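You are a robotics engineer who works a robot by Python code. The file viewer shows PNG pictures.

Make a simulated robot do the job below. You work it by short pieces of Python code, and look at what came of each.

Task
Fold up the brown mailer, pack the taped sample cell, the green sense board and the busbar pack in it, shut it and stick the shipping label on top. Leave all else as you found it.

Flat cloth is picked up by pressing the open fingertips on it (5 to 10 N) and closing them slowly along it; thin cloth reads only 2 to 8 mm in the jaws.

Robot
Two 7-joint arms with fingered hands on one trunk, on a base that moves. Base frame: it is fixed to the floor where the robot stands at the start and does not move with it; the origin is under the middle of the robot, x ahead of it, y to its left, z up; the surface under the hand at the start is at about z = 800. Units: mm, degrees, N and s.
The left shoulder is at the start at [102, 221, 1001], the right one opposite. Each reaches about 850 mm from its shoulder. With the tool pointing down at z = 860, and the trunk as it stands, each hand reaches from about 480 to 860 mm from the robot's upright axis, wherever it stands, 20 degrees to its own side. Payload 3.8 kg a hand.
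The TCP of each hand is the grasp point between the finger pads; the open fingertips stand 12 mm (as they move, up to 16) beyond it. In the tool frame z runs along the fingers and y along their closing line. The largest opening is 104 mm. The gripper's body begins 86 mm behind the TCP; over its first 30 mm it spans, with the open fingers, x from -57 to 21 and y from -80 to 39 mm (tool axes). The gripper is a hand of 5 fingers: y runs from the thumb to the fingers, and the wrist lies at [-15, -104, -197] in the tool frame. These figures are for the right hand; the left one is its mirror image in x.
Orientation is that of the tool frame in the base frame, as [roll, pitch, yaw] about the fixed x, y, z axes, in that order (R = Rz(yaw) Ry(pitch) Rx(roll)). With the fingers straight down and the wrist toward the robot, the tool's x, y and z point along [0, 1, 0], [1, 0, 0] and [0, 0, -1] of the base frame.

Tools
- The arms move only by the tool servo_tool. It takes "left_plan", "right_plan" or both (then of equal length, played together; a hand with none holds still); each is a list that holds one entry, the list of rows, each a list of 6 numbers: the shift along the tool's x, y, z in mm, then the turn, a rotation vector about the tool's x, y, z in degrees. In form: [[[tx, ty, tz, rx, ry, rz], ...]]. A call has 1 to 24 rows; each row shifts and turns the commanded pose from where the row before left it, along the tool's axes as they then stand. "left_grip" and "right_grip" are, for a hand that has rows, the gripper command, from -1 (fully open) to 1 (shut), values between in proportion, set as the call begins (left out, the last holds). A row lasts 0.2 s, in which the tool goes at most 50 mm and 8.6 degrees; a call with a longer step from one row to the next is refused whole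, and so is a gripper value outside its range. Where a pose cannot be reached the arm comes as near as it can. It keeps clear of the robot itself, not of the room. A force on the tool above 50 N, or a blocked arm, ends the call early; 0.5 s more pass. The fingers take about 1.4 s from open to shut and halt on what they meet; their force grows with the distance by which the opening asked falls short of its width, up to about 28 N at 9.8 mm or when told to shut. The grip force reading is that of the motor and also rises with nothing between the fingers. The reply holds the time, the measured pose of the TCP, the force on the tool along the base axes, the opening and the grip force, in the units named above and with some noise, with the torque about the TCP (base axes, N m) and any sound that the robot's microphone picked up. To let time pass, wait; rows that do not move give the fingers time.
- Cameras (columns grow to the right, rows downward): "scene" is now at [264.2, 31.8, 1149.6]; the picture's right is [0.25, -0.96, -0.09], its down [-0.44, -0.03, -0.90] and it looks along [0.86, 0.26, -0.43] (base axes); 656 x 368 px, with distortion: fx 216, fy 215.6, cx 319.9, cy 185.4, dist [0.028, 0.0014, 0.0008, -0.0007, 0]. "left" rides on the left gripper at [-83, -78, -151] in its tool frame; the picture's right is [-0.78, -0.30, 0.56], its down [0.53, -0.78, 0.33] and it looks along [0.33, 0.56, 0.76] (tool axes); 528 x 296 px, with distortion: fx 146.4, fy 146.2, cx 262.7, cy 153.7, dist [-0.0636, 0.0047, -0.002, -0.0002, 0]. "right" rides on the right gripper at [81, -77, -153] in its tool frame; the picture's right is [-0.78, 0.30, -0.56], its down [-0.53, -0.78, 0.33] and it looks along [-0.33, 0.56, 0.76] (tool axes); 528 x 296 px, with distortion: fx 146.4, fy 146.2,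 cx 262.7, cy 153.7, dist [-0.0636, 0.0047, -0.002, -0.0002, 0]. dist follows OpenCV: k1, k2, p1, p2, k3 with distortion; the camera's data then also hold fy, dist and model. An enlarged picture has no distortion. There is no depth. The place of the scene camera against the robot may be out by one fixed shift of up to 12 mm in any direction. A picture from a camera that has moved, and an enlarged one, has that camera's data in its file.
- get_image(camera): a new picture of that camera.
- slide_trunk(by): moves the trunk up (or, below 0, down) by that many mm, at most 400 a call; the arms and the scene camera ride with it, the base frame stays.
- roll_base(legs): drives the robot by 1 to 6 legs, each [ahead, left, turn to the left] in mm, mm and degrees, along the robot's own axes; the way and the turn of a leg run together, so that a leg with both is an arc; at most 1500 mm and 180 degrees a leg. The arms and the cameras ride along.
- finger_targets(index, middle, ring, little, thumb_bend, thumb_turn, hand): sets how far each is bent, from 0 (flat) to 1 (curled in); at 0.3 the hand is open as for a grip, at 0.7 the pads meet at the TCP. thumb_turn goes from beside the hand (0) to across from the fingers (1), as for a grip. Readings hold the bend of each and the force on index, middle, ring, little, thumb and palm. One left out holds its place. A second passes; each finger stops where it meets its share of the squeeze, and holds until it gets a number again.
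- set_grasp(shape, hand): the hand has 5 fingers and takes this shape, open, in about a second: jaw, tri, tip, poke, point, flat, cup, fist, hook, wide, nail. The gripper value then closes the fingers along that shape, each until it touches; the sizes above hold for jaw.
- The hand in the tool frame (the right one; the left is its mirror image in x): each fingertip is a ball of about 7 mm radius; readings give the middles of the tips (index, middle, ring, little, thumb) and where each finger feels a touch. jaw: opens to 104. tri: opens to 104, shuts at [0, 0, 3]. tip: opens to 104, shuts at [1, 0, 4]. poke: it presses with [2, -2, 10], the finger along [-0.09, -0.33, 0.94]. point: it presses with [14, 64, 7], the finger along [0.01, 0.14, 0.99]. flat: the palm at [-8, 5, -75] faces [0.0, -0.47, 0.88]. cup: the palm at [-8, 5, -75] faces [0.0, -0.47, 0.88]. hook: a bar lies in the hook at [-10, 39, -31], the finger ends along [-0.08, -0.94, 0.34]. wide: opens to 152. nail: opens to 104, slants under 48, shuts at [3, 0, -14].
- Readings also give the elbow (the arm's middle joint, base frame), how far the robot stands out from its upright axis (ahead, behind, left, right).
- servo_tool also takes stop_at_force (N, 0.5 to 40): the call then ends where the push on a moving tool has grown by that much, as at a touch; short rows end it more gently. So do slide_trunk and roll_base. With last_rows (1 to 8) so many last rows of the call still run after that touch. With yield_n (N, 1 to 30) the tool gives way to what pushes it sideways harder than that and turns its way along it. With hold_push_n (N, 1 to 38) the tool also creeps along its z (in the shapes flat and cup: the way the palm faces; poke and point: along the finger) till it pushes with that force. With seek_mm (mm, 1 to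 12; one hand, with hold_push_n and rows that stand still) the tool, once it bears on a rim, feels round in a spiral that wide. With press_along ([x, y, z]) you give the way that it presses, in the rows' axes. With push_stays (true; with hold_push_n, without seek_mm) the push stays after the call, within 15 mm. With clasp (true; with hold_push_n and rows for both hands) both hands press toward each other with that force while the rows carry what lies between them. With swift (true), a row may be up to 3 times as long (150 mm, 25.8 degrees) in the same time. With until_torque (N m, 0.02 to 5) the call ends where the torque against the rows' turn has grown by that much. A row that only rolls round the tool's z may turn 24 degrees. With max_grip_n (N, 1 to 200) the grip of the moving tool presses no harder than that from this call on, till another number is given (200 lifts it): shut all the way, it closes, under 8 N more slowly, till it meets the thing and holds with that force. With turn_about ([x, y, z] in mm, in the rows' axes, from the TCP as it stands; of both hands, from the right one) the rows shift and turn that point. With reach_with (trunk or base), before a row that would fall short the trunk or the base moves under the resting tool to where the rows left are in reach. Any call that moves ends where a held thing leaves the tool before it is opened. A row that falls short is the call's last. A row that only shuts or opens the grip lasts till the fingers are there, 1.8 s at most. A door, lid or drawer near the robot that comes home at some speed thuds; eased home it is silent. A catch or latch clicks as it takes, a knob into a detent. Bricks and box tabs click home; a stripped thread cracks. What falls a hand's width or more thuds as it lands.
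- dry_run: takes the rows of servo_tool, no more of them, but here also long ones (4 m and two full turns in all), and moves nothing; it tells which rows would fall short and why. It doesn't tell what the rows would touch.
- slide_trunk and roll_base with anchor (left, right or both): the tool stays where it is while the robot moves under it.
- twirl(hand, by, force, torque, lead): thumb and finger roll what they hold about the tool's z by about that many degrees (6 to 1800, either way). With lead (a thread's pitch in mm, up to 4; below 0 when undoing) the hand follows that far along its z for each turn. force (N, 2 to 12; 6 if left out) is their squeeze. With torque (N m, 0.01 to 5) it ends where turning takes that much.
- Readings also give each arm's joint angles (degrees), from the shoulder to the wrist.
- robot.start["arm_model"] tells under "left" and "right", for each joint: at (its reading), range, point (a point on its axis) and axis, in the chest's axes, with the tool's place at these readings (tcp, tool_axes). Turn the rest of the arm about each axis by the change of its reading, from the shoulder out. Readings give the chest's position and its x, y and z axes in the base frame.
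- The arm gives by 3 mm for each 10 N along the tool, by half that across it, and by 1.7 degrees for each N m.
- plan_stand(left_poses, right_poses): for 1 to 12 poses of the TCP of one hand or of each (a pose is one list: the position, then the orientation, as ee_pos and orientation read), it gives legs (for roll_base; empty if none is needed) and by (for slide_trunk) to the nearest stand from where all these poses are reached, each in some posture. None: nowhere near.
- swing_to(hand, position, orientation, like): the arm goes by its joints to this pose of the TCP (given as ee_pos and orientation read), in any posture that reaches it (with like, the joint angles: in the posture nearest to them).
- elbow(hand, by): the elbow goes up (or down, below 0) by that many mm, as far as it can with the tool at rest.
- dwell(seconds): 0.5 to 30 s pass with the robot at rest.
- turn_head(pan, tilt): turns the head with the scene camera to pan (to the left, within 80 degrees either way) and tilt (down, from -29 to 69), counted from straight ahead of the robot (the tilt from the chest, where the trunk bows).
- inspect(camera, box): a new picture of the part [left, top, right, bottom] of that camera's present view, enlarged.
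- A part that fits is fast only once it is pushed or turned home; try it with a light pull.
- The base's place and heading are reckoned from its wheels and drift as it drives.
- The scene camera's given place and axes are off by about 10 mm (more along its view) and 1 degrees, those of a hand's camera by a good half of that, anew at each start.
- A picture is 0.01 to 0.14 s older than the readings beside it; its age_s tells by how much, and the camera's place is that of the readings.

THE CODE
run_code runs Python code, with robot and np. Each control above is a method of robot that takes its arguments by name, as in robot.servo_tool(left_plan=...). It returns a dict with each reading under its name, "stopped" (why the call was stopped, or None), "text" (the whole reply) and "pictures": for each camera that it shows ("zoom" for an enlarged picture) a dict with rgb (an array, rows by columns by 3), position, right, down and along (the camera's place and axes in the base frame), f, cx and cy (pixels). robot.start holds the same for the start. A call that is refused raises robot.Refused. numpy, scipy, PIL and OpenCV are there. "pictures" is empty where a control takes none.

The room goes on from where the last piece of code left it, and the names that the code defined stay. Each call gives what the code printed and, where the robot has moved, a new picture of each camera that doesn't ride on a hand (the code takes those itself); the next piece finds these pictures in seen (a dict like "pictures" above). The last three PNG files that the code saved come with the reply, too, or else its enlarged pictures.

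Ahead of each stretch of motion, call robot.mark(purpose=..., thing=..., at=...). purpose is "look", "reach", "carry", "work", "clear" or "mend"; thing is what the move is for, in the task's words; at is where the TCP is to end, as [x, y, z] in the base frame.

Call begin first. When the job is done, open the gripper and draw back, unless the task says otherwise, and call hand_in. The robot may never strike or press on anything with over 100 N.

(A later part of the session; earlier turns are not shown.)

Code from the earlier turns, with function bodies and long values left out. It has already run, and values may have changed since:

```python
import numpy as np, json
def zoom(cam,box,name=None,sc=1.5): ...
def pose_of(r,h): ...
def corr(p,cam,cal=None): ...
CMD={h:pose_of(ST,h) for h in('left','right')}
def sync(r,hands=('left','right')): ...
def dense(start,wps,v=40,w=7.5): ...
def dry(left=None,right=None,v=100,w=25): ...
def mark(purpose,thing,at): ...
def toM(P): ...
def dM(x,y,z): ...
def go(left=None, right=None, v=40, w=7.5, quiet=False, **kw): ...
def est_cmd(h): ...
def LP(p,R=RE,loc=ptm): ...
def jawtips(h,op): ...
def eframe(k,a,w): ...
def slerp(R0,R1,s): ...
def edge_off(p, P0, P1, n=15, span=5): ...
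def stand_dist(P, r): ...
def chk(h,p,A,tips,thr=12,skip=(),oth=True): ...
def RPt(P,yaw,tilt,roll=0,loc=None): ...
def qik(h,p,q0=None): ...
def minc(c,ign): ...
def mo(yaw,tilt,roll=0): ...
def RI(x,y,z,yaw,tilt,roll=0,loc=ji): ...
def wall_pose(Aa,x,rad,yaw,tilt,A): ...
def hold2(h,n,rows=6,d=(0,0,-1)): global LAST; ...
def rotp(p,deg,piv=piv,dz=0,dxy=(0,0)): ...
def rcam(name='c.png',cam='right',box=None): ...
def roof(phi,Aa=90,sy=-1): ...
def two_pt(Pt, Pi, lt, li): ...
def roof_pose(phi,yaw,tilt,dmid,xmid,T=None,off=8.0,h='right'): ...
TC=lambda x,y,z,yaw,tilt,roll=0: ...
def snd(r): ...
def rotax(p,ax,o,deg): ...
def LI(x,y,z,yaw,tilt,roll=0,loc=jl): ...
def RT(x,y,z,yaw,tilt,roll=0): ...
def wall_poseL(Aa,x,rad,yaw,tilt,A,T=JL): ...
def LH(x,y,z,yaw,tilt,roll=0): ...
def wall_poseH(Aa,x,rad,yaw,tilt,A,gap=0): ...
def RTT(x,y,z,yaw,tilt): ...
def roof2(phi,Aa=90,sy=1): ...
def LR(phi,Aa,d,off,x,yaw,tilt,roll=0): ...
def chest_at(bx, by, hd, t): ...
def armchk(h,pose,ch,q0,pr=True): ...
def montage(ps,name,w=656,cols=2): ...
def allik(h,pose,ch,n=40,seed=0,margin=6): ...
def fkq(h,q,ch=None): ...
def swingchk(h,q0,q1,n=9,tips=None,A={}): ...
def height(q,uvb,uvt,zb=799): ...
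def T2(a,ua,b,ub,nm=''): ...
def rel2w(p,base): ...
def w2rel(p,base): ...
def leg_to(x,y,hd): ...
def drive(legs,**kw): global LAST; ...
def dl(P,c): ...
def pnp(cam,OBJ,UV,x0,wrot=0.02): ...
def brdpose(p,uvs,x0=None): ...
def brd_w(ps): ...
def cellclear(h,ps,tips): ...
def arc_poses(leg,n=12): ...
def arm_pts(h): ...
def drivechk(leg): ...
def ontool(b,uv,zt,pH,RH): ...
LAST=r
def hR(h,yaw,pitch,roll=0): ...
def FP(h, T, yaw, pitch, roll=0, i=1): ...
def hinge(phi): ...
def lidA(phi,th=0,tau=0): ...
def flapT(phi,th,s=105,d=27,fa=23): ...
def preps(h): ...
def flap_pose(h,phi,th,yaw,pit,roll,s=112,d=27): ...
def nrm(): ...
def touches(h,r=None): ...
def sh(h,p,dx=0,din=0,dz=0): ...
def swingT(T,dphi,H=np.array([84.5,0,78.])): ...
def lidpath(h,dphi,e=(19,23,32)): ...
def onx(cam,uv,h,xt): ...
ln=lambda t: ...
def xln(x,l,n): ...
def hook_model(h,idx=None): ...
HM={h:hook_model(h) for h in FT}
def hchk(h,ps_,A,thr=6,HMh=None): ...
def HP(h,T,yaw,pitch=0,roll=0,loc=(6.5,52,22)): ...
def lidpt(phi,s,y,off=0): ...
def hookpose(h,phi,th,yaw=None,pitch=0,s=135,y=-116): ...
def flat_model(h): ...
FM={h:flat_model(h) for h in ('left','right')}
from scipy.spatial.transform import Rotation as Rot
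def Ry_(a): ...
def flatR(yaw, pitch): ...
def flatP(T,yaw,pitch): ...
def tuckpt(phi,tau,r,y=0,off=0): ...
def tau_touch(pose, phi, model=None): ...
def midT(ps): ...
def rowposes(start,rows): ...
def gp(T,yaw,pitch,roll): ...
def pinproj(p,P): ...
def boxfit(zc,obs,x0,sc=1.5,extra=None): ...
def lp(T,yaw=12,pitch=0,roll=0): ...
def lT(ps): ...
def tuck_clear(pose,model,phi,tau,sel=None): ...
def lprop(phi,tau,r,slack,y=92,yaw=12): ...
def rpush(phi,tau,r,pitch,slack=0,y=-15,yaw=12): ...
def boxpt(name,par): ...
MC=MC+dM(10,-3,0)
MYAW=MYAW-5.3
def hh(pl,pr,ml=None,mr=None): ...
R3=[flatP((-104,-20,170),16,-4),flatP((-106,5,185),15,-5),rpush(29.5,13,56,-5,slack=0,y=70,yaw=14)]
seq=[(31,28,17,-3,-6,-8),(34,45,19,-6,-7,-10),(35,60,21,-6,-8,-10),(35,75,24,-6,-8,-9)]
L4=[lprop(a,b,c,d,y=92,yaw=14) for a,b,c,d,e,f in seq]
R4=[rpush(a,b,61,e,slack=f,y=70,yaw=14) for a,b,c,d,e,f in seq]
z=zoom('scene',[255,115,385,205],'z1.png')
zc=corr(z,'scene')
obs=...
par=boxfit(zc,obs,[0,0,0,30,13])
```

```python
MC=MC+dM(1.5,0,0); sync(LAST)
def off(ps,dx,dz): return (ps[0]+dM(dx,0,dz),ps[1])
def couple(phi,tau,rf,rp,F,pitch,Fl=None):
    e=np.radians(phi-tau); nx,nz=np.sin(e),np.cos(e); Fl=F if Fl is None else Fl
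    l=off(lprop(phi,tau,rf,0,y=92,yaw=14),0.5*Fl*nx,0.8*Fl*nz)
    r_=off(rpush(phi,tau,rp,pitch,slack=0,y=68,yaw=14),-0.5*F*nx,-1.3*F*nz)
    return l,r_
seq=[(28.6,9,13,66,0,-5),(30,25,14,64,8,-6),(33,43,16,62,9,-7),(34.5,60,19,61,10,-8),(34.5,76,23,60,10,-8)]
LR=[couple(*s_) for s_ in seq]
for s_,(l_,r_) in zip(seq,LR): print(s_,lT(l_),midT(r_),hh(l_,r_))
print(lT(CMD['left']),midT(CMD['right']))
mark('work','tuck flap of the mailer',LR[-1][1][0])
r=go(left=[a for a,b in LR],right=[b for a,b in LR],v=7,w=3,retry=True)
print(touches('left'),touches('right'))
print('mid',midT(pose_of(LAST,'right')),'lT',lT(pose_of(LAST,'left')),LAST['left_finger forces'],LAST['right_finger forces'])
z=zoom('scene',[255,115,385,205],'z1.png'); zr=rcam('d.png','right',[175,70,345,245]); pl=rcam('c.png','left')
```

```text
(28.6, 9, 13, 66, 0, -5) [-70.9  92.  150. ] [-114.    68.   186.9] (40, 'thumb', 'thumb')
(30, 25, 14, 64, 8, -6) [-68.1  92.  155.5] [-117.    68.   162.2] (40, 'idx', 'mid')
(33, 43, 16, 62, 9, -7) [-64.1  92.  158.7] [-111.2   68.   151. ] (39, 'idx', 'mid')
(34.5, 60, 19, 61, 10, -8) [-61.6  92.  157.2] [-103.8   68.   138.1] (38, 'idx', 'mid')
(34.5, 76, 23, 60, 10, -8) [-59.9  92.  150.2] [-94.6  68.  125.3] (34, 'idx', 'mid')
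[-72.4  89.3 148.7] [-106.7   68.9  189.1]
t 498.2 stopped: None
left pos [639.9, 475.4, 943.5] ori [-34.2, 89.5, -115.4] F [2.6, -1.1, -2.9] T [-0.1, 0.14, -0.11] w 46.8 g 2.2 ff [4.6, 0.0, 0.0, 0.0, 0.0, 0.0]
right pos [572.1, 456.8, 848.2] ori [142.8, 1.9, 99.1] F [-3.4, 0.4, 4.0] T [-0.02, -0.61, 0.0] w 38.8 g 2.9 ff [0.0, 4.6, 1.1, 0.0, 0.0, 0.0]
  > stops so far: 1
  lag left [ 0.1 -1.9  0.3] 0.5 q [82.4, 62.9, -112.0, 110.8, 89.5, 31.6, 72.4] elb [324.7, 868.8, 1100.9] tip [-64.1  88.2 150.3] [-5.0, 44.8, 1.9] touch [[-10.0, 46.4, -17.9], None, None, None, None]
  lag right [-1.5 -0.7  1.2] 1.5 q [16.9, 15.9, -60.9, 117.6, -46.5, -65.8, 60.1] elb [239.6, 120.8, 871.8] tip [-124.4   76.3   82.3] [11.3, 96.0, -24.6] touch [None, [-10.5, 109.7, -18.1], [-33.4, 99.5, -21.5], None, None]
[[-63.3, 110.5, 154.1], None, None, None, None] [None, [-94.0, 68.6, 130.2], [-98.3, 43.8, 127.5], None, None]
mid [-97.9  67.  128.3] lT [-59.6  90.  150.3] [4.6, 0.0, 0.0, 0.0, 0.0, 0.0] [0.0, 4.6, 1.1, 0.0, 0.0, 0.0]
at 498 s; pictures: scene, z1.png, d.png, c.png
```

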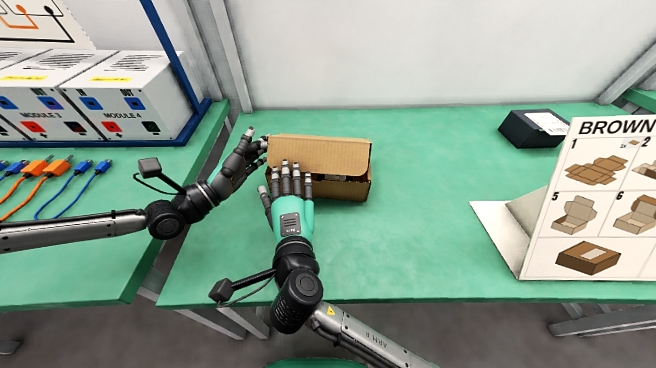

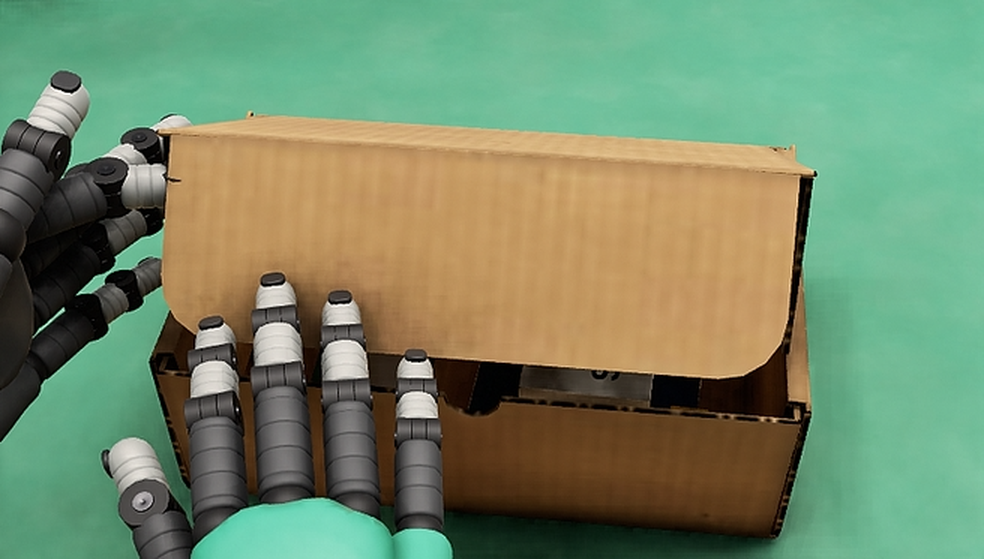

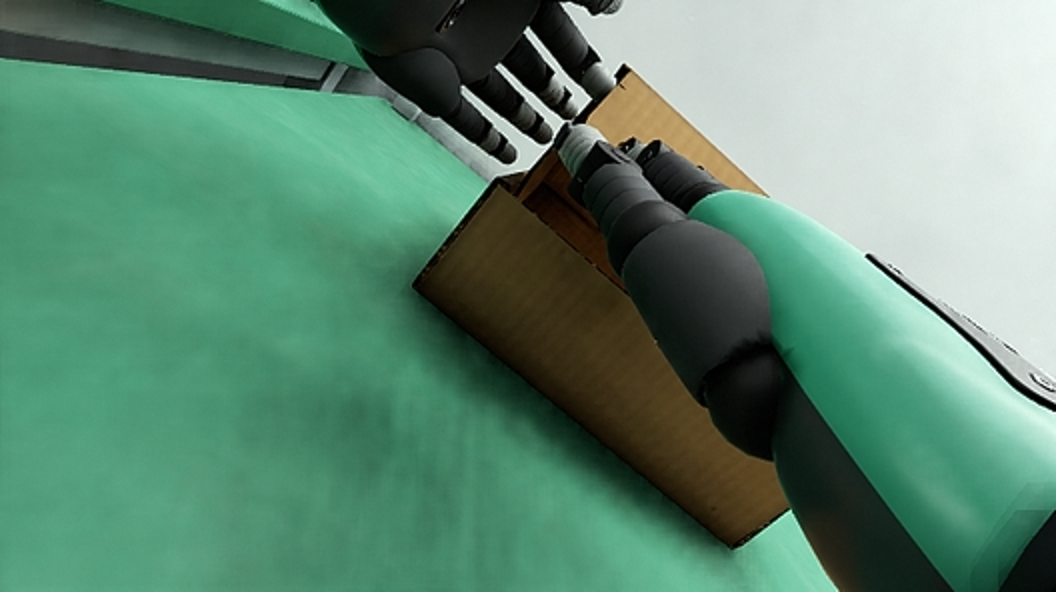

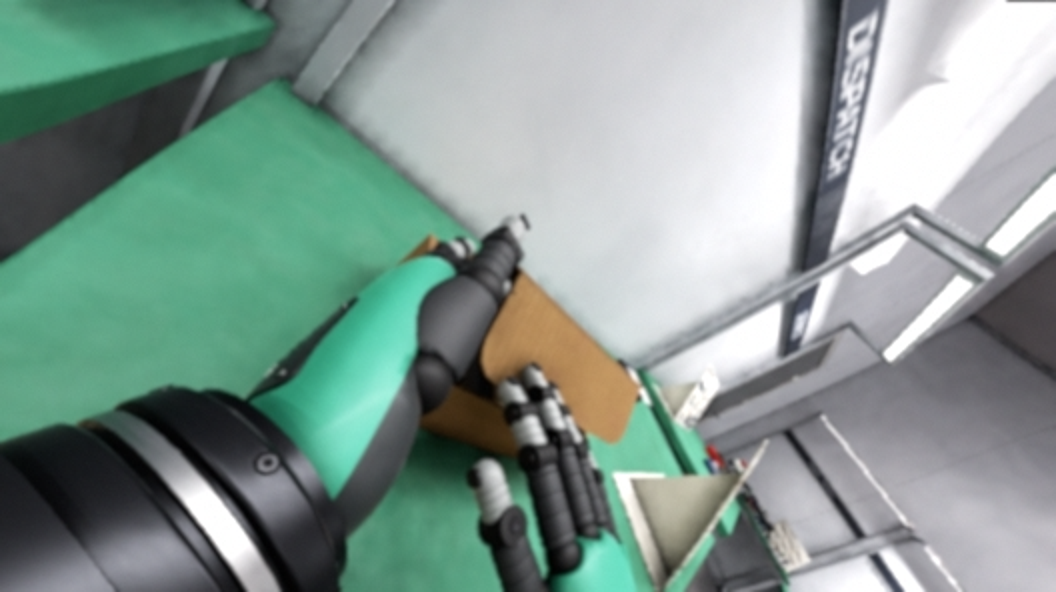

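```python
zc=corr(z,'scene')
obs=[(('wt',11),(441,398)),(('wt',-11),(501,401)),(('wt',-126),(811,417)),(('wt',126),(150,361)),(('wb',-126),(777,536)),(('bt',126),(250,113)),(('bt',-126),(794,147)),(('cr',114),(157,132)),(('cr',-114),(816,173)),(('tip',-92),(738,378))]
par=boxfit(zc,obs,[0,0,0,33,78])
print(tuckpt(par[3],par[4],72.5)+[par[0],par[1],0],lidpt(par[3],158.6,0))
for ph,ta in [(32,78),(33,80),(34,82),(35,84)]:
    print(ph,ta,'left meas',tuck_clear(pose_of(LAST,'left'),HM['left'],ph,ta),'right meas',tuck_clear(pose_of(LAST,'right'),FM['right'],ph,ta))
```

```text
par [ 2.4  0.4 -0.8 31.9 61.9] res [ 4. -4.  1. -3. -3.  5.  2. 10. -2.  3.  0. -1. -2. -1. 10.  0. -5.  1. -4. -2.]
[-111.4    0.4  126. ] [-50.9   0.  162.2]
32 78 left meas (np.float64(-9.44940911032964), np.str_('idx'), np.float64(16.2787110249689)) right meas (np.float64(1.3185373979707533), np.str_('mid'), np.float64(56.887934409600504))
33 80 left meas (np.float64(-9.330247532578952), np.str_('idx'), np.float64(18.99705445440839)) right meas (np.float64(1.80538931547198), np.str_('mid'), np.float64(59.42438296317163))
34 82 left meas (np.float64(-9.252672818127301), np.str_('idx'), np.float64(21.734776043170097)) right meas (np.float64(2.4317276630447315), np.str_('mid'), np.float64(61.96789512017289))
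35 84 left meas (np.float64(-9.31868167748932), np.str_('idx'), np.float64(24.486045775811533)) right meas (np.float64(3.1981529531253043), np.str_('mid'), np.float64(64.51270002323605))
at 498 s; pictures: none, as the robot has not moved
```

```python
MC=MC+dM(2,0.3,0); MYAW-=0.5; RZM=Rot.from_euler('z',MYAW,degrees=True).as_matrix()
def lid_clear(pose,model,phi):
    P,Rr,N=model; W=np.array([toM(pose[0]+pose[1]@p) for p in P])
    c=lidpt(phi,0,0); e=np.radians(phi); d=np.array([-np.cos(e),0,np.sin(e)])
    q=W-c; t=np.clip(q@d,0,158.6); yy=np.clip(W[:,1],-114,114)
    near=c+t[:,None]*d+yy[:,None]*np.array([0,1.,0])
    dist=np.linalg.norm(W-near,axis=1)-Rr-1.5
    k=dist.argmin(); return dist[k],str(N[k]),t[k]
def lontop(phi,s,clr,y=90,yaw=6,pitch=0,roll=20):
    o=16.
    for _ in range(6):
        o-=lid_clear(lp(lidpt(phi,s,y,o),yaw,pitch,roll),HM['left'],phi)[0]
    return lp(lidpt(phi,s,y,o+clr),yaw,pitch,roll)
t0=lT(CMD['left']); print(t0)
La=[lp(t0+[3,3,-5],14),lp(t0+[-2,24,-5],13),lp((-58,132,146),11,0,3),lp((-20,136,150),8,0,10),lp((14,124,146),6,0,18),lontop(32,90,8,y=100),lontop(32,90,0)]
A=lidA(32,90,74)
for ps in dense(CMD['left'],La,14,5): print(lT(ps),hchk('left',ps,A,6),hh(ps,CMD['right']))
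Lc=[lontop(p,90,-3,roll=ro,pitch=pi) for p,ro,pi in [(26,22,1),(19,25,2),(10,28,4),(0,30,5)]]
for p,ps in zip((26,19,10,0),Lc):
    P,Rr,N=HM['left']; W=ps[0]+P@ps[1].T
    print(p,lT(ps),hchk('left',ps,lidA(p,90,95),8),'table',(W[:,2]-Rr).min()-799)
print(dry(left=La+Lc,v=50,w=10)['text'][:100])
```

```text
[-62.7  91.2 150.2]
[-59.7  94.2 145.2] {'tuck:idx': np.float64(-3.7), 'dL:idx': np.float64(3.8)} (36, 'idx', 'mid')
[-62.2 104.7 145.2] {'tuck:idx': np.float64(-3.9), 'dL:idx': np.float64(5.4)} (41, 'idx', 'mid')
[-64.7 115.2 145.2] {'tuck:idx': np.float64(-1.7)} (47, 'idx', 'mid')
[-61.3 123.6 145.6] {} (54, 'idx', 'idx')
[-58. 132. 146.] {} (62, 'idx', 'idx')
[-45.3 133.4 147.3] {} (73, 'idx', 'idx')
[-32.7 134.7 148.7] {} (82, 'idx', 'mid')
[-20. 136. 150.] {} (91, 'thumb', 'thumb')
[ -8.7 132.  148.7] {} (88, 'wrist', 'thumb')
[  2.7 128.  147.3] {} (84, 'wrist', 'thumb')
[ 14. 124. 146.] {} (80, 'wrist', 'thumb')
[ 15. 112. 143.] {} (68, 'wrist', 'thumb')
[ 16.1 100.  140. ] {} (57, 'wrist', 'thumb')
[ 11.8  90.  133.2] {'lid:idx': np.float64(-0.4), 'dL:idx': np.float64(1.7)} (45, 'wrist', 'thumb')
26 [  5.2  90.  122.7] {'lid:idx': np.float64(-3.4), 'dL:idx': np.float64(0.7)} table 77.22404692615748
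19 [  0.3  90.  112.8] {'lid:idx': np.float64(-3.5), 'dL:idx': np.float64(3.1)} table 70.8559912784159
10 [-4.  90.  99.3] {'lid:idx': np.float64(-3.5), 'dL:idx': np.float64(6.0)} table 60.920205193898255
0 [-6.4 90.  83.8] {'lid:idx': np.float64(-3.5), 'AL:mid': np.float64(4.5), 'SL:mid': np.float64(4.5), 'SL:idx': np.float64(7.4), 'IL:idx': np.float64(7.4), 'dL:idx': np.float64(7.6)} table 47.81605756259478
every row is in reach
left fingertips at the last pose, as now bent (base frame): [[740.0, 475.0, 883.0], [794.0, 514.0, 890.0], [784.0, 527.0, 872.0], [762.0, 544.0, 854.0], [738.0, 500.0, 939.0]]
every row is in reach
left fingertips at the last pose, as now bent (base frame): [[740.0, 475.0, 88
at 498 s; pictures: scene
```

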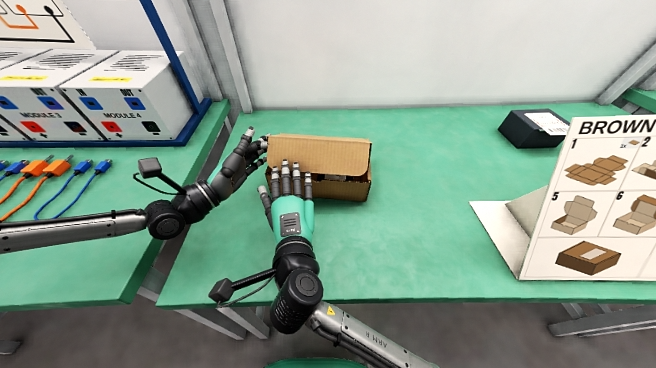

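```python
mark('reach','lid of the mailer',La[-1][0])
r=go(left=La,v=16,w=5,retry=True)
print(touches('left'),touches('right'))
print('mid',midT(pose_of(LAST,'right')),'lT',lT(pose_of(LAST,'left')),LAST['left_finger forces'],LAST['right_finger forces'],LAST['right_contact_force'])
z=zoom('scene',[255,115,385,205],'z1.png'); zr=rcam('d.png','right',[175,70,345,245]); pl=rcam('c.png','left',[170,90,350,250])
```

```text
t 501.5 stopped: None
left pos [716.3, 465.7, 922.1] ori [152.2, 70.4, 78.6] F [-0.3, 0.0, -1.0] T [-0.04, -0.03, 0.04] w 47.1 g 0.2 ff [0.1, 0.0, 0.0, 0.0, 0.1, 0.0]
  > stops so far: 1
  lag left [ 0.8 -0.6  1.9] 0.4 q [88.5, 52.8, -113.2, 102.4, 121.4, 26.7, 33.4] elb [368.8, 837.6, 1109.9] tip [  8.5  87.3 134. ] [-6.1, 41.9, 2.2] touch None
  other right [-2.7, -0.9, 2.5] [-127.5   75.5   79.9]
[] [None, [-96.3, 67.4, 125.4], [-98.9, 42.1, 122.9], None, None]
mid [-100.5   66.4  125.8] lT [ 12.8  89.4 134.9] [0.1, 0.0, 0.0, 0.0, 0.1, 0.0] [0.1, 2.4, 1.1, 0.0, 0.0, 0.0] [-2.7, -0.9, 2.5]
at 501 s; pictures: scene, z1.png, d.png, c.png
```

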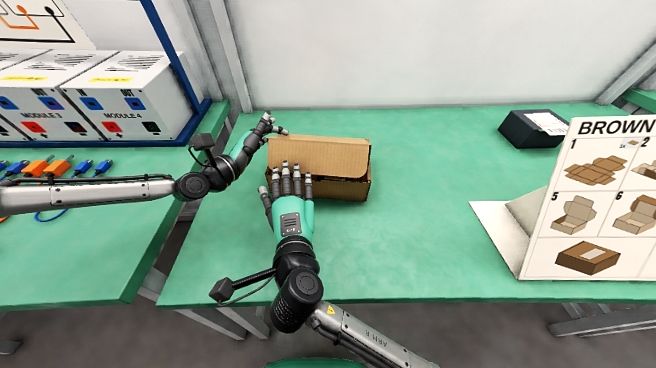

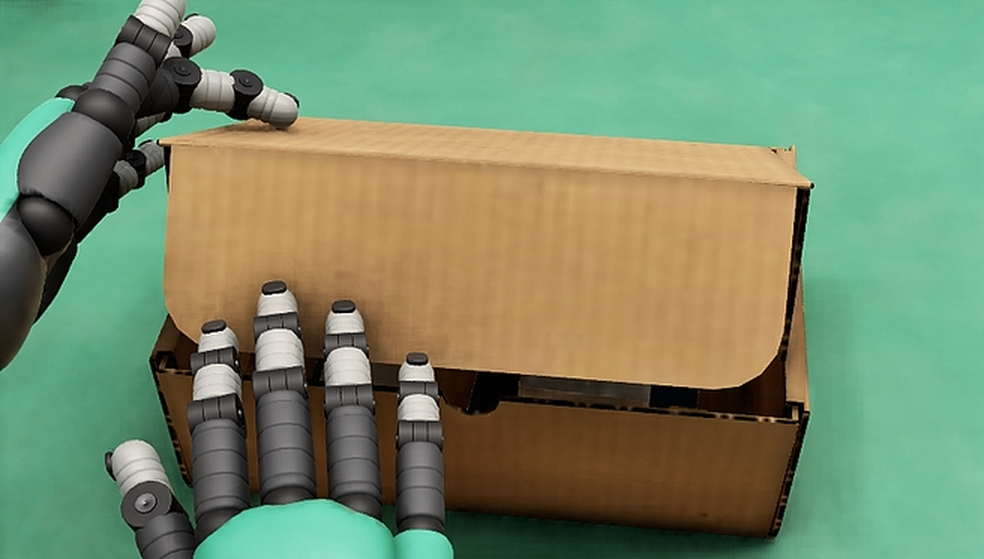

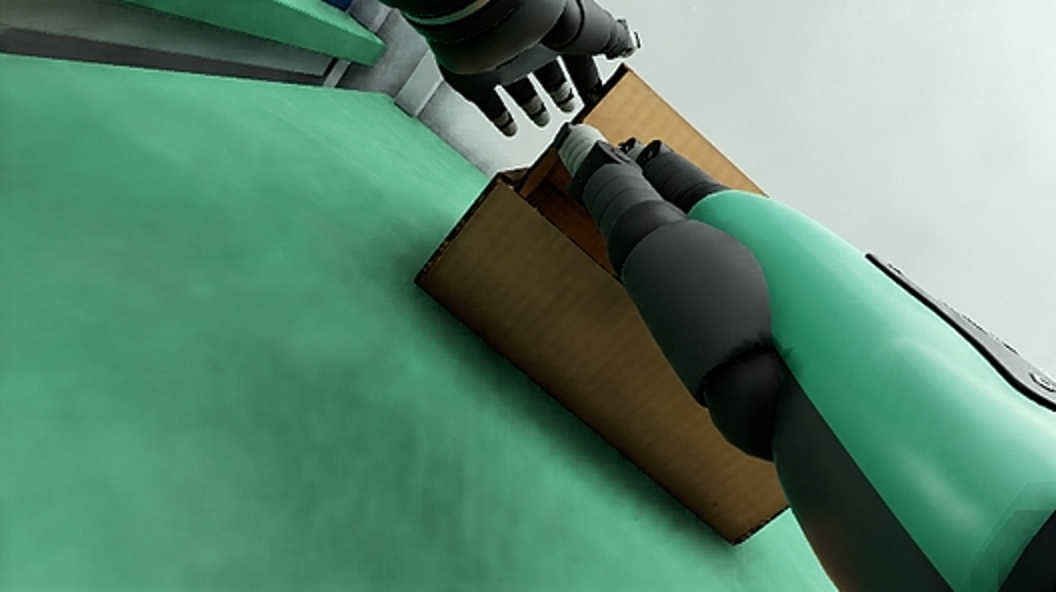

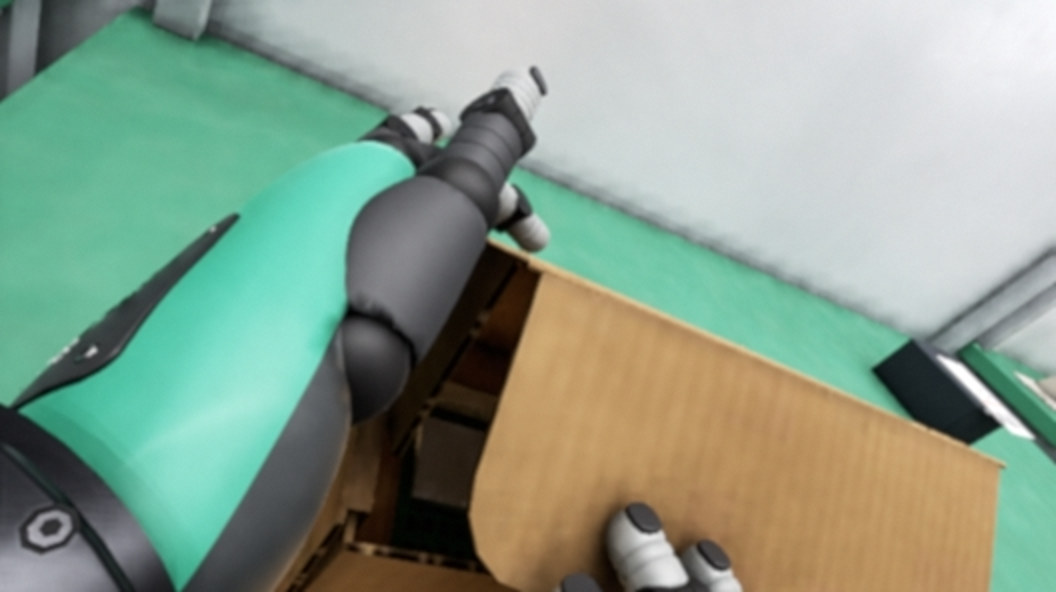

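```python
zc=corr(z,'scene')
obs=[(('wt',11),(441,398)),(('wt',-11),(501,401)),(('wt',-126),(810,417)),(('wt',126),(150,361)),(('wb',-126),(776,536)),(('bt',-126),(794,147)),(('cr',114),(158,143)),(('cr',-114),(812,186))]
par=boxfit(zc,obs,[0,0,0,31,74])
PH=float(par[3]); print(midT(CMD['right']))
Rb=[off(rpush(PH,t,rr,-8,slack=0,y=67,yaw=14),ox,oz) for t,rr,ox,oz in [(84,55,4.5,0),(94,53,5,1),(103,51,5,2)]]
print([midT(p) for p in Rb])
Lb=[off(CMD['left'],-0.5*k,-1.0*k) for k in (1,2,3)]
mark('work','tuck flap of the mailer',Rb[-1][0])
r=go(left=Lb,right=Rb,v=5,w=3,retry=True)
print(touches('left'),touches('right'))
print('mid',midT(pose_of(LAST,'right')),'lT',lT(pose_of(LAST,'left')),LAST['left_finger forces'],LAST['right_finger forces'],LAST['right_contact_force'])
z=zoom('scene',[255,115,385,205],'z1.png'); zr=rcam('d.png','right',[175,70,345,245]); pl=rcam('c.png','left',[170,120,350,290])
```

```text
par [ 1.1  0.3 -0.5 30.5 74. ] res [ 3. -5. -0. -4. -5.  5.  2.  8. -2.  3. -3. -1.  9. -0. -5. -0.]
[-97.2  66.9 125.3]
[array([-88.4,  67. , 120. ]), array([-79.7,  67. , 116.4]), array([-72. ,  67. , 114.9])]
t 503.2 stopped: None
left pos [714.7, 464.5, 920.7] ori [151.5, 70.4, 77.9] F [2.1, -0.5, 2.7] T [0.01, -0.09, -0.02] w 46.3 g 1.5 ff [2.3, 0.1, 0.1, 0.0, 0.1, 0.1]
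right pos [595.6, 454.7, 835.9] ori [143.5, 1.9, 98.6] F [-5.3, -0.3, 0.2] T [-0.06, -0.43, 0.04] w 38.8 g 2.3 ff [0.0, 4.7, 0.0, 0.1, 0.0, 0.1]
  > stops so far: 1
  lag left [ 0.7 -2.   3.5] 0.5 q [88.2, 52.9, -113.1, 102.5, 121.0, 26.9, 33.4] elb [369.1, 836.3, 1108.4] tip [  7.   85.9 132.8] [-6.0, 44.5, 2.3] touch [[-1.9, 41.2, 1.8], None, None, None, None]
  lag right [-3.1 -1.2 -0.7] 0.8 q [18.7, 14.8, -58.9, 113.1, -44.3, -63.4, 60.6] elb [242.7, 127.2, 873.1] tip [-102.9   74.8   69.4] [11.3, 96.0, -24.6] touch [None, [-13.4, 114.6, -18.5], None, None, None]
[[7.4, 89.1, 129.6], None, None, None, None] [None, [-67.7, 65.3, 120.3], None, None, None]
mid [-75.9  65.6 115.2] lT [ 11.2  88.1 133.7] [2.3, 0.1, 0.1, 0.0, 0.1, 0.1] [0.0, 4.7, 0.0, 0.1, 0.0, 0.1] [-5.3, -0.3, 0.2]
at 503 s; pictures: scene, z1.png, d.png, c.png
```

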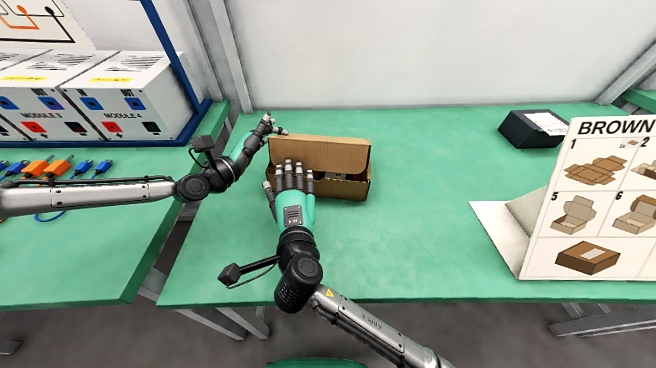

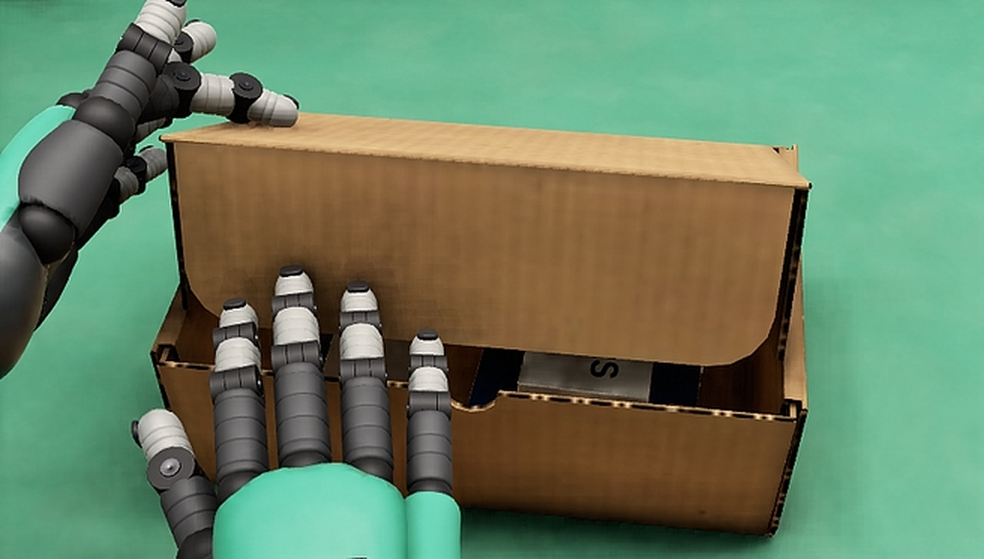

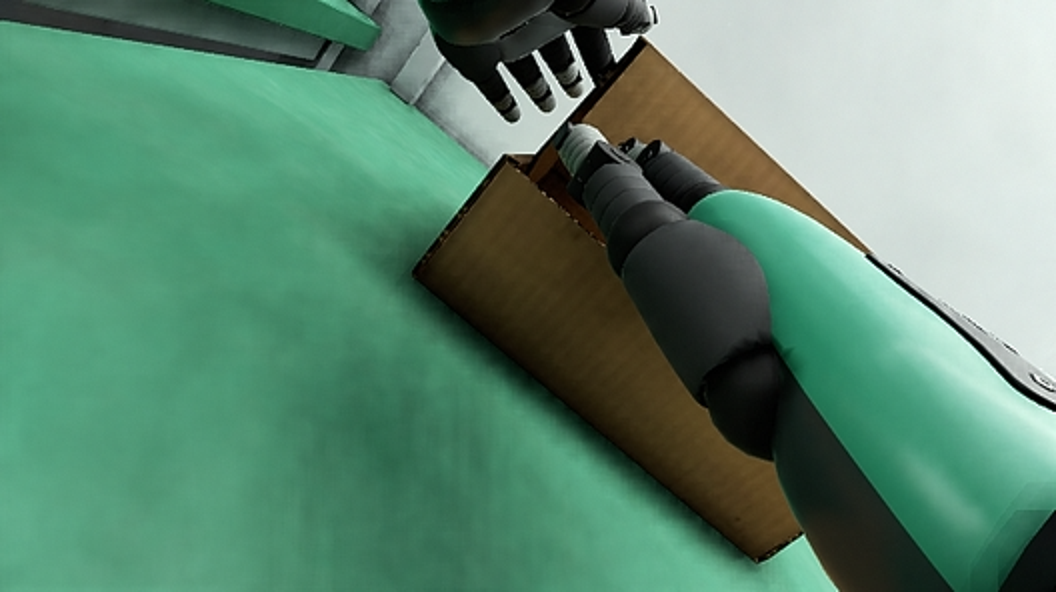

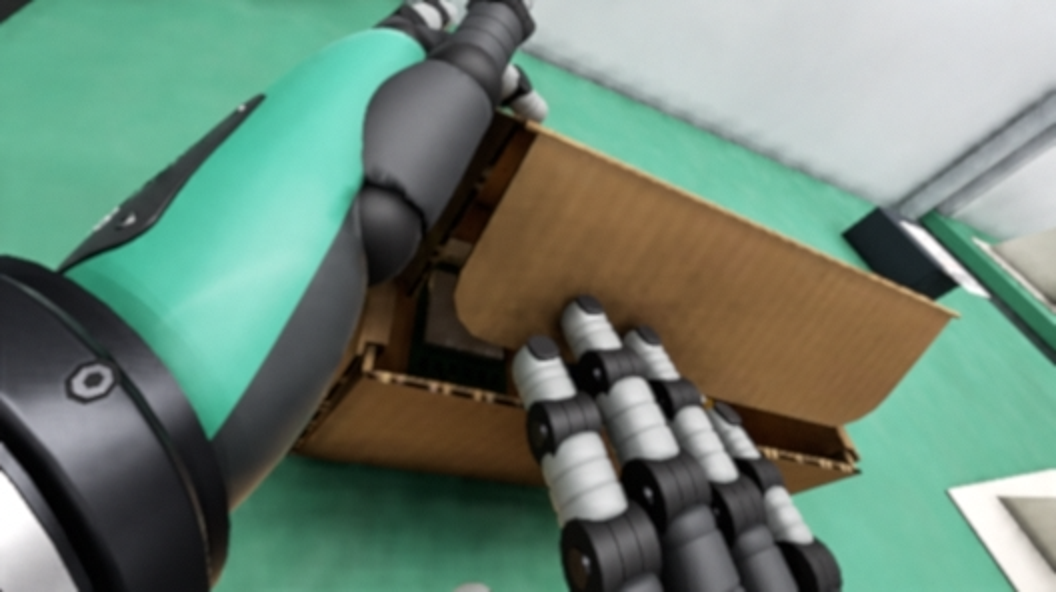

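```python
zc=corr(z,'scene')
obs=[(('wt',11),(441,391)),(('wt',-11),(501,395)),(('wt',-126),(807,414)),(('wt',126),(151,356)),(('wb',-126),(774,534)),(('bt',-126),(795,147)),(('cr',114),(161,138)),(('cr',-114),(811,186)),(('tip',-92),(728,364))]
par=boxfit(zc,obs,[0,0,0,31,100])
print('tip rel box',tuckpt(par[3],par[4],72.5))
for ta in (94,97,100,103): print(ta,tuck_clear((pose_of(LAST,'right')[0]-dM(par[0]-np.radians(par[2])*65,0,0),pose_of(LAST,'right')[1]),FM['right'],par[3],ta),tuckpt(par[3],ta,72.5))
```

```text
par [  3.5  -0.3  -1.   30.4 104.2] res [  4.  -3.   1.  -2.  -2.   5.   3.   7.  -1.   2.  -1.  -2.   9.   0.  -4.  -2. -10.   0.]
tip rel box [-73.4   0.   88.9]
94 (np.float64(-3.81694795970997), np.str_('mid'), np.float64(50.8130331683381)) [-85.4   0.   93.6]
97 (np.float64(-1.1644283788779415), np.str_('mid'), np.float64(50.482602878829276)) [-81.9   0.   92. ]
100 (np.float64(1.4671626308826644), np.str_('mid'), np.float64(50.01380328383228)) [-78.4   0.   90.6]
103 (np.float64(4.070612061533741), np.str_('mid'), np.float64(49.40791933045115)) [-74.8   0.   89.4]
at 503 s; pictures: none, as the robot has not moved
```

```python
MC=MC+dM(3.5,-0.3,0); MYAW-=0.8; RZM=Rot.from_euler('z',MYAW,degrees=True).as_matrix()
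print(lT(CMD['left']),midT(CMD['right']))
st=[(29.5,103,49,21,0,4),(25,104,45,23,1,3),(20.5,102,37,25,2,2.5)]
Lc=[lp(lidpt(p,95,89,o),7,pi,ro) for p,t,rr,ro,pi,o in st]
Rc=[off(rpush(p,t,rr,-7,slack=0,y=66,yaw=15),4.5,1.5) for p,t,rr,ro,pi,o in st]
for s_,a,b in zip(st,Lc,Rc): print(lT(a),midT(b),hchk('right',b,lidA(s_[0],90,s_[1]),9,FM['right']),hh(a,b))
mark('work','lid of the mailer',Lc[-1][0])
r=go(left=Lc,right=Rc,v=4,w=3,retry=True)
print(touches('left'),touches('right'))
print('mid',midT(pose_of(LAST,'right')),'lT',lT(pose_of(LAST,'left')),LAST['left_finger forces'],LAST['right_finger forces'],LAST['right_contact_force'])
z=zoom('scene',[255,115,385,205],'z1.png'); pl=rcam('c.png','left',[170,120,350,290])
```

```text
[  5.6  90.4 130.2] [-76.4  66.2 114.9]
[  2.9  89.  128.5] [-72.5  66.  113.5] {'tuck:mid': np.float64(-4.0), 'tuck:ring': np.float64(-0.7)} (48, 'wrist', 'thumb')
[ -1.2  89.  121.2] [-73.1  66.  104.4] {'tuck:mid': np.float64(-4.2), 'tuck:ring': np.float64(-0.9)} (50, 'wrist', 'thumb')
[ -4.5  89.  113.9] [-74.9  66.  100.1] {'tuck:mid': np.float64(-4.3), 'tuck:ring': np.float64(-1.0)} (51, 'wrist', 'thumb')
t 504.9 stopped: None
left pos [704.2, 467.0, 905.0] ori [155.2, 65.1, 79.7] F [2.0, -0.9, 6.3] T [0.04, -0.31, -0.03] w 43.9 g 3.7 ff [6.5, 0.0, 0.0, 0.0, 0.0, 0.0]
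right pos [598.6, 453.9, 822.2] ori [144.8, 1.9, 98.8] F [-4.9, 1.1, -1.1] T [-0.09, -0.21, 0.06] w 38.8 g 1.5 ff [0.1, 3.9, 0.0, 0.1, 0.2, 0.1]
  > stops so far: 1
  lag left [ 0.7 -1.7  4. ] 0.7 q [90.3, 53.6, -115.7, 103.8, 124.3, 24.6, 26.8] elb [366.5, 837.0, 1116.6] tip [ -8.   85.4 117.2] [-8.4, 48.6, 0.7] touch [[-4.7, 45.3, 1.6], None, None, None, None]
  lag right [-0.2 -1.3 -0.9] 0.5 q [18.5, 14.8, -58.4, 111.3, -43.4, -62.2, 61.1] elb [242.7, 127.2, 873.1] tip [-103.8   73.4   54.5] [11.3, 96.0, -24.6] touch [None, [-14.2, 111.4, -15.6], None, None, None]
[[-4.0, 89.2, 117.7], None, None, None, None] [None, [-67.9, 63.7, 100.6], None, None, None]
mid [-75.6  64.9  99.8] lT [ -3.7  87.4 118.3] [6.5, 0.0, 0.0, 0.0, 0.0, 0.0] [0.1, 3.9, 0.0, 0.1, 0.2, 0.1] [-4.9, 1.1, -1.1]
at 505 s; pictures: scene, z1.png, c.png
```

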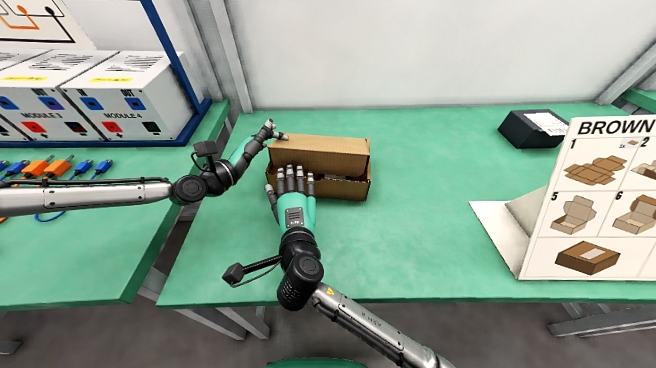

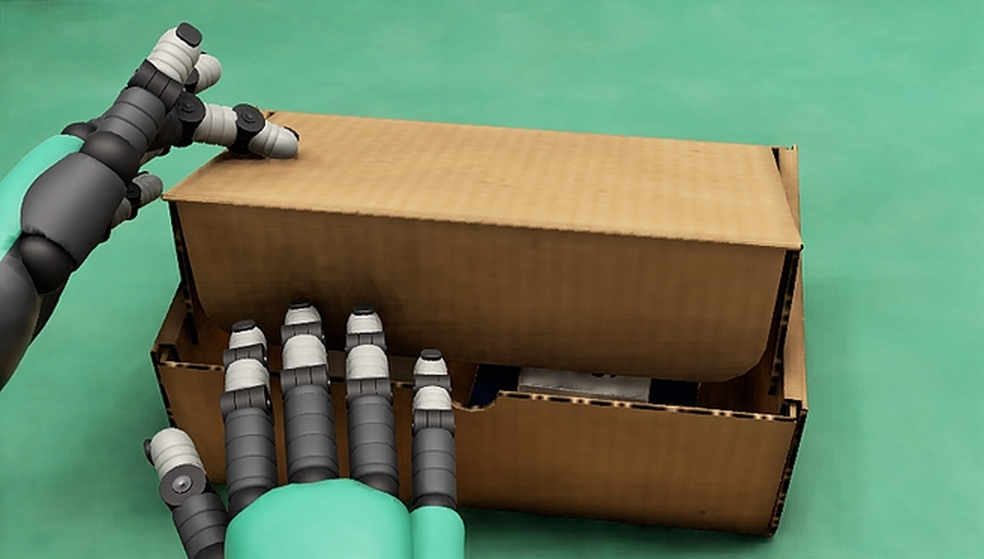

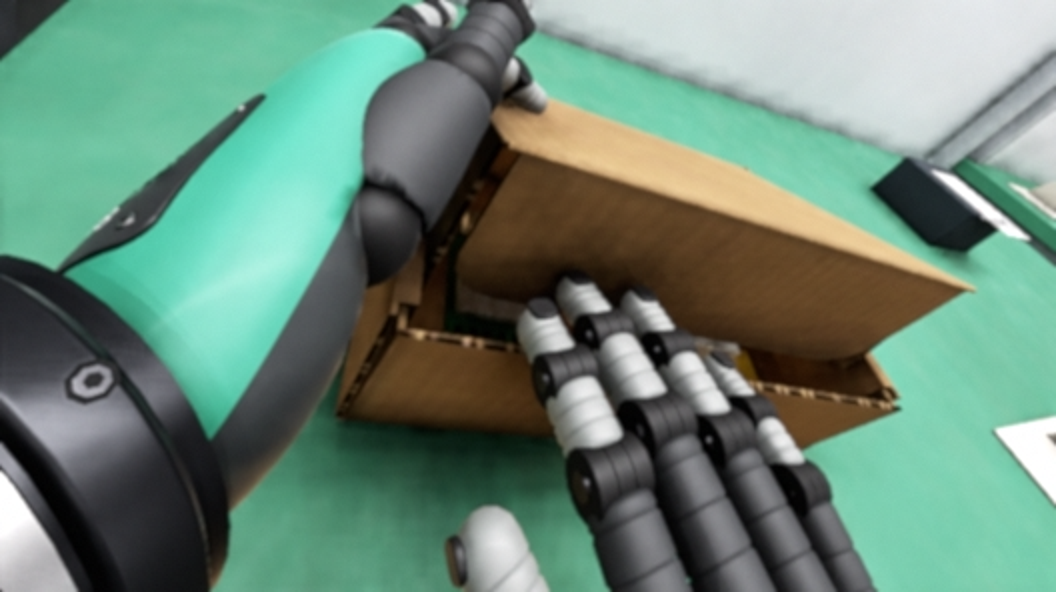

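```python
zc=corr(z,'scene')
obs=[(('wt',11),(441,391)),(('wt',-11),(501,395)),(('wt',-126),(807,414)),(('wt',126),(151,356)),(('wb',-126),(774,534)),(('bt',-126),(795,147)),(('cr',114),(163,197)),(('cr',-114),(803,247)),(('tip',-92),(720,381))]
par=boxfit(zc,obs,[0,0,0,22,100])
print('tip rel box',tuckpt(par[3],par[4],72.5), 'if released',tuckpt(par[3],93,72.5))
```

```text
par [ -0.1  -0.1  -0.3  22.6 114.5] res [ 3. -3.  0. -2. -2.  5.  3.  7. -1.  2. -1. -2.  9.  0. -4. -2. -8. -0.]
tip rel box [-60.4   0.   66.8] if released [-87.1   0.   70.9]
at 505 s; pictures: none, as the robot has not moved
```

```python
st=[(19,25,2,0.5),(15,27,3,-0.5),(10,29,4,-1.5),(5,32,5,-2.5),(0,34,6,-4)]
Ld=[lp(lidpt(p,96,90,o),7,pi,ro) for p,ro,pi,o in st]
Rd=[flatP(T,15,p) for T,p in [((-82,66,100),-7),((-96,62,104),-7),((-110,52,112),-6),((-120,38,122),-5),((-126,20,135),-4)]]
for s_,a,b in zip(st,Ld,Rd): print(lT(a),hchk('left',a,lidA(s_[0],90,90),8),hh(a,b))
mark('work','lid of the mailer',Ld[-1][0])
r=go(left=Ld,right=Rd,v=8,w=3,retry=True)
print(touches('left'),touches('right'))
print('mid',midT(pose_of(LAST,'right')),'lT',lT(pose_of(LAST,'left')),LAST['left_finger forces'],LAST['right_finger forces'],LAST['right_contact_force'])
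print([l for l in LAST['text'].split('\n') if 'sound' in l or 'click' in l])
z=zoom('scene',[255,115,385,205],'z1.png'); pl=rcam('c.png','left',[170,120,350,290]); zr=rcam('d.png','right',[175,70,345,245])
```

```text
[ -7.  90. 110.] {'lid:idx': np.float64(-8.5), 'dL:idx': np.float64(-1.5)} (50, 'wrist', 'thumb')
[ -9.2  90.  102.7] {'lid:idx': np.float64(-7.5), 'dL:idx': np.float64(-0.9)} (48, 'thumb', 'idx')
[-11.2  90.   93.5] {'lid:idx': np.float64(-8.1), 'dL:idx': np.float64(-0.2)} (50, 'thumb', 'idx')
[-12.2  90.   84.2] {'lid:idx': np.float64(-8.6), 'AL:mid': np.float64(5.0), 'SL:mid': np.float64(5.0), 'dL:idx': np.float64(0.8)} (59, 'thumb', 'idx')
[-12.4  90.   74.3] {'lid:idx': np.float64(-7.9), 'AL:mid': np.float64(0.1), 'AL:idx': np.float64(5.0), 'SL:mid': np.float64(0.1), 'SL:idx': np.float64(1.2), 'IL:mid': np.float64(7.1), 'IL:idx': np.float64(1.2), 'dL:idx': np.float64(0.9)} (75, 'thumb', 'idx')
t 508.5 stopped: None
left pos [692.9, 472.0, 865.3] ori [160.9, 55.8, 84.3] F [-3.0, 2.1, 7.5] T [-0.05, -0.43, 0.1] w 41.8 g 3.7 ff [7.1, 0.1, 0.1, 0.1, 0.0, 0.0]
right pos [540.4, 413.7, 862.6] ori [148.0, 1.0, 98.5] F [-0.4, 0.4, -0.3] T [0.03, -0.04, 0.0] w 38.8 g 0.1 ff [0.0, 0.0, 0.0, 0.1, 0.0, 0.0]
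  > stops so far: 1
  lag left [-2.5 -1.   3. ] 1.0 q [95.0, 51.3, -123.4, 104.5, 136.0, 25.3, 12.4] elb [375.8, 833.5, 1130.7] tip [-19.2  87.1  76.8] [-12.0, 49.5, 1.1] touch [[-7.7, 52.4, 7.9], None, None, None, None]
  lag right [ 1.3 -1.7  0.5] 0.2 q [12.3, 22.4, -57.4, 130.0, -39.3, -70.9, 54.5] elb [214.6, 88.6, 877.3] tip [-155.4   26.8   92.2] [11.3, 96.0, -24.6] touch None
[[-6.3, 86.1, 78.1], None, None, None, None] []
mid [-124.6   18.1  135.7] lT [-14.9  88.9  78. ] [7.1, 0.1, 0.1, 0.1, 0.0, 0.0] [0.0, 0.0, 0.0, 0.1, 0.0, 0.0] [-0.4, 0.4, -0.3]
[]
at 509 s; pictures: scene, z1.png, c.png, d.png
```

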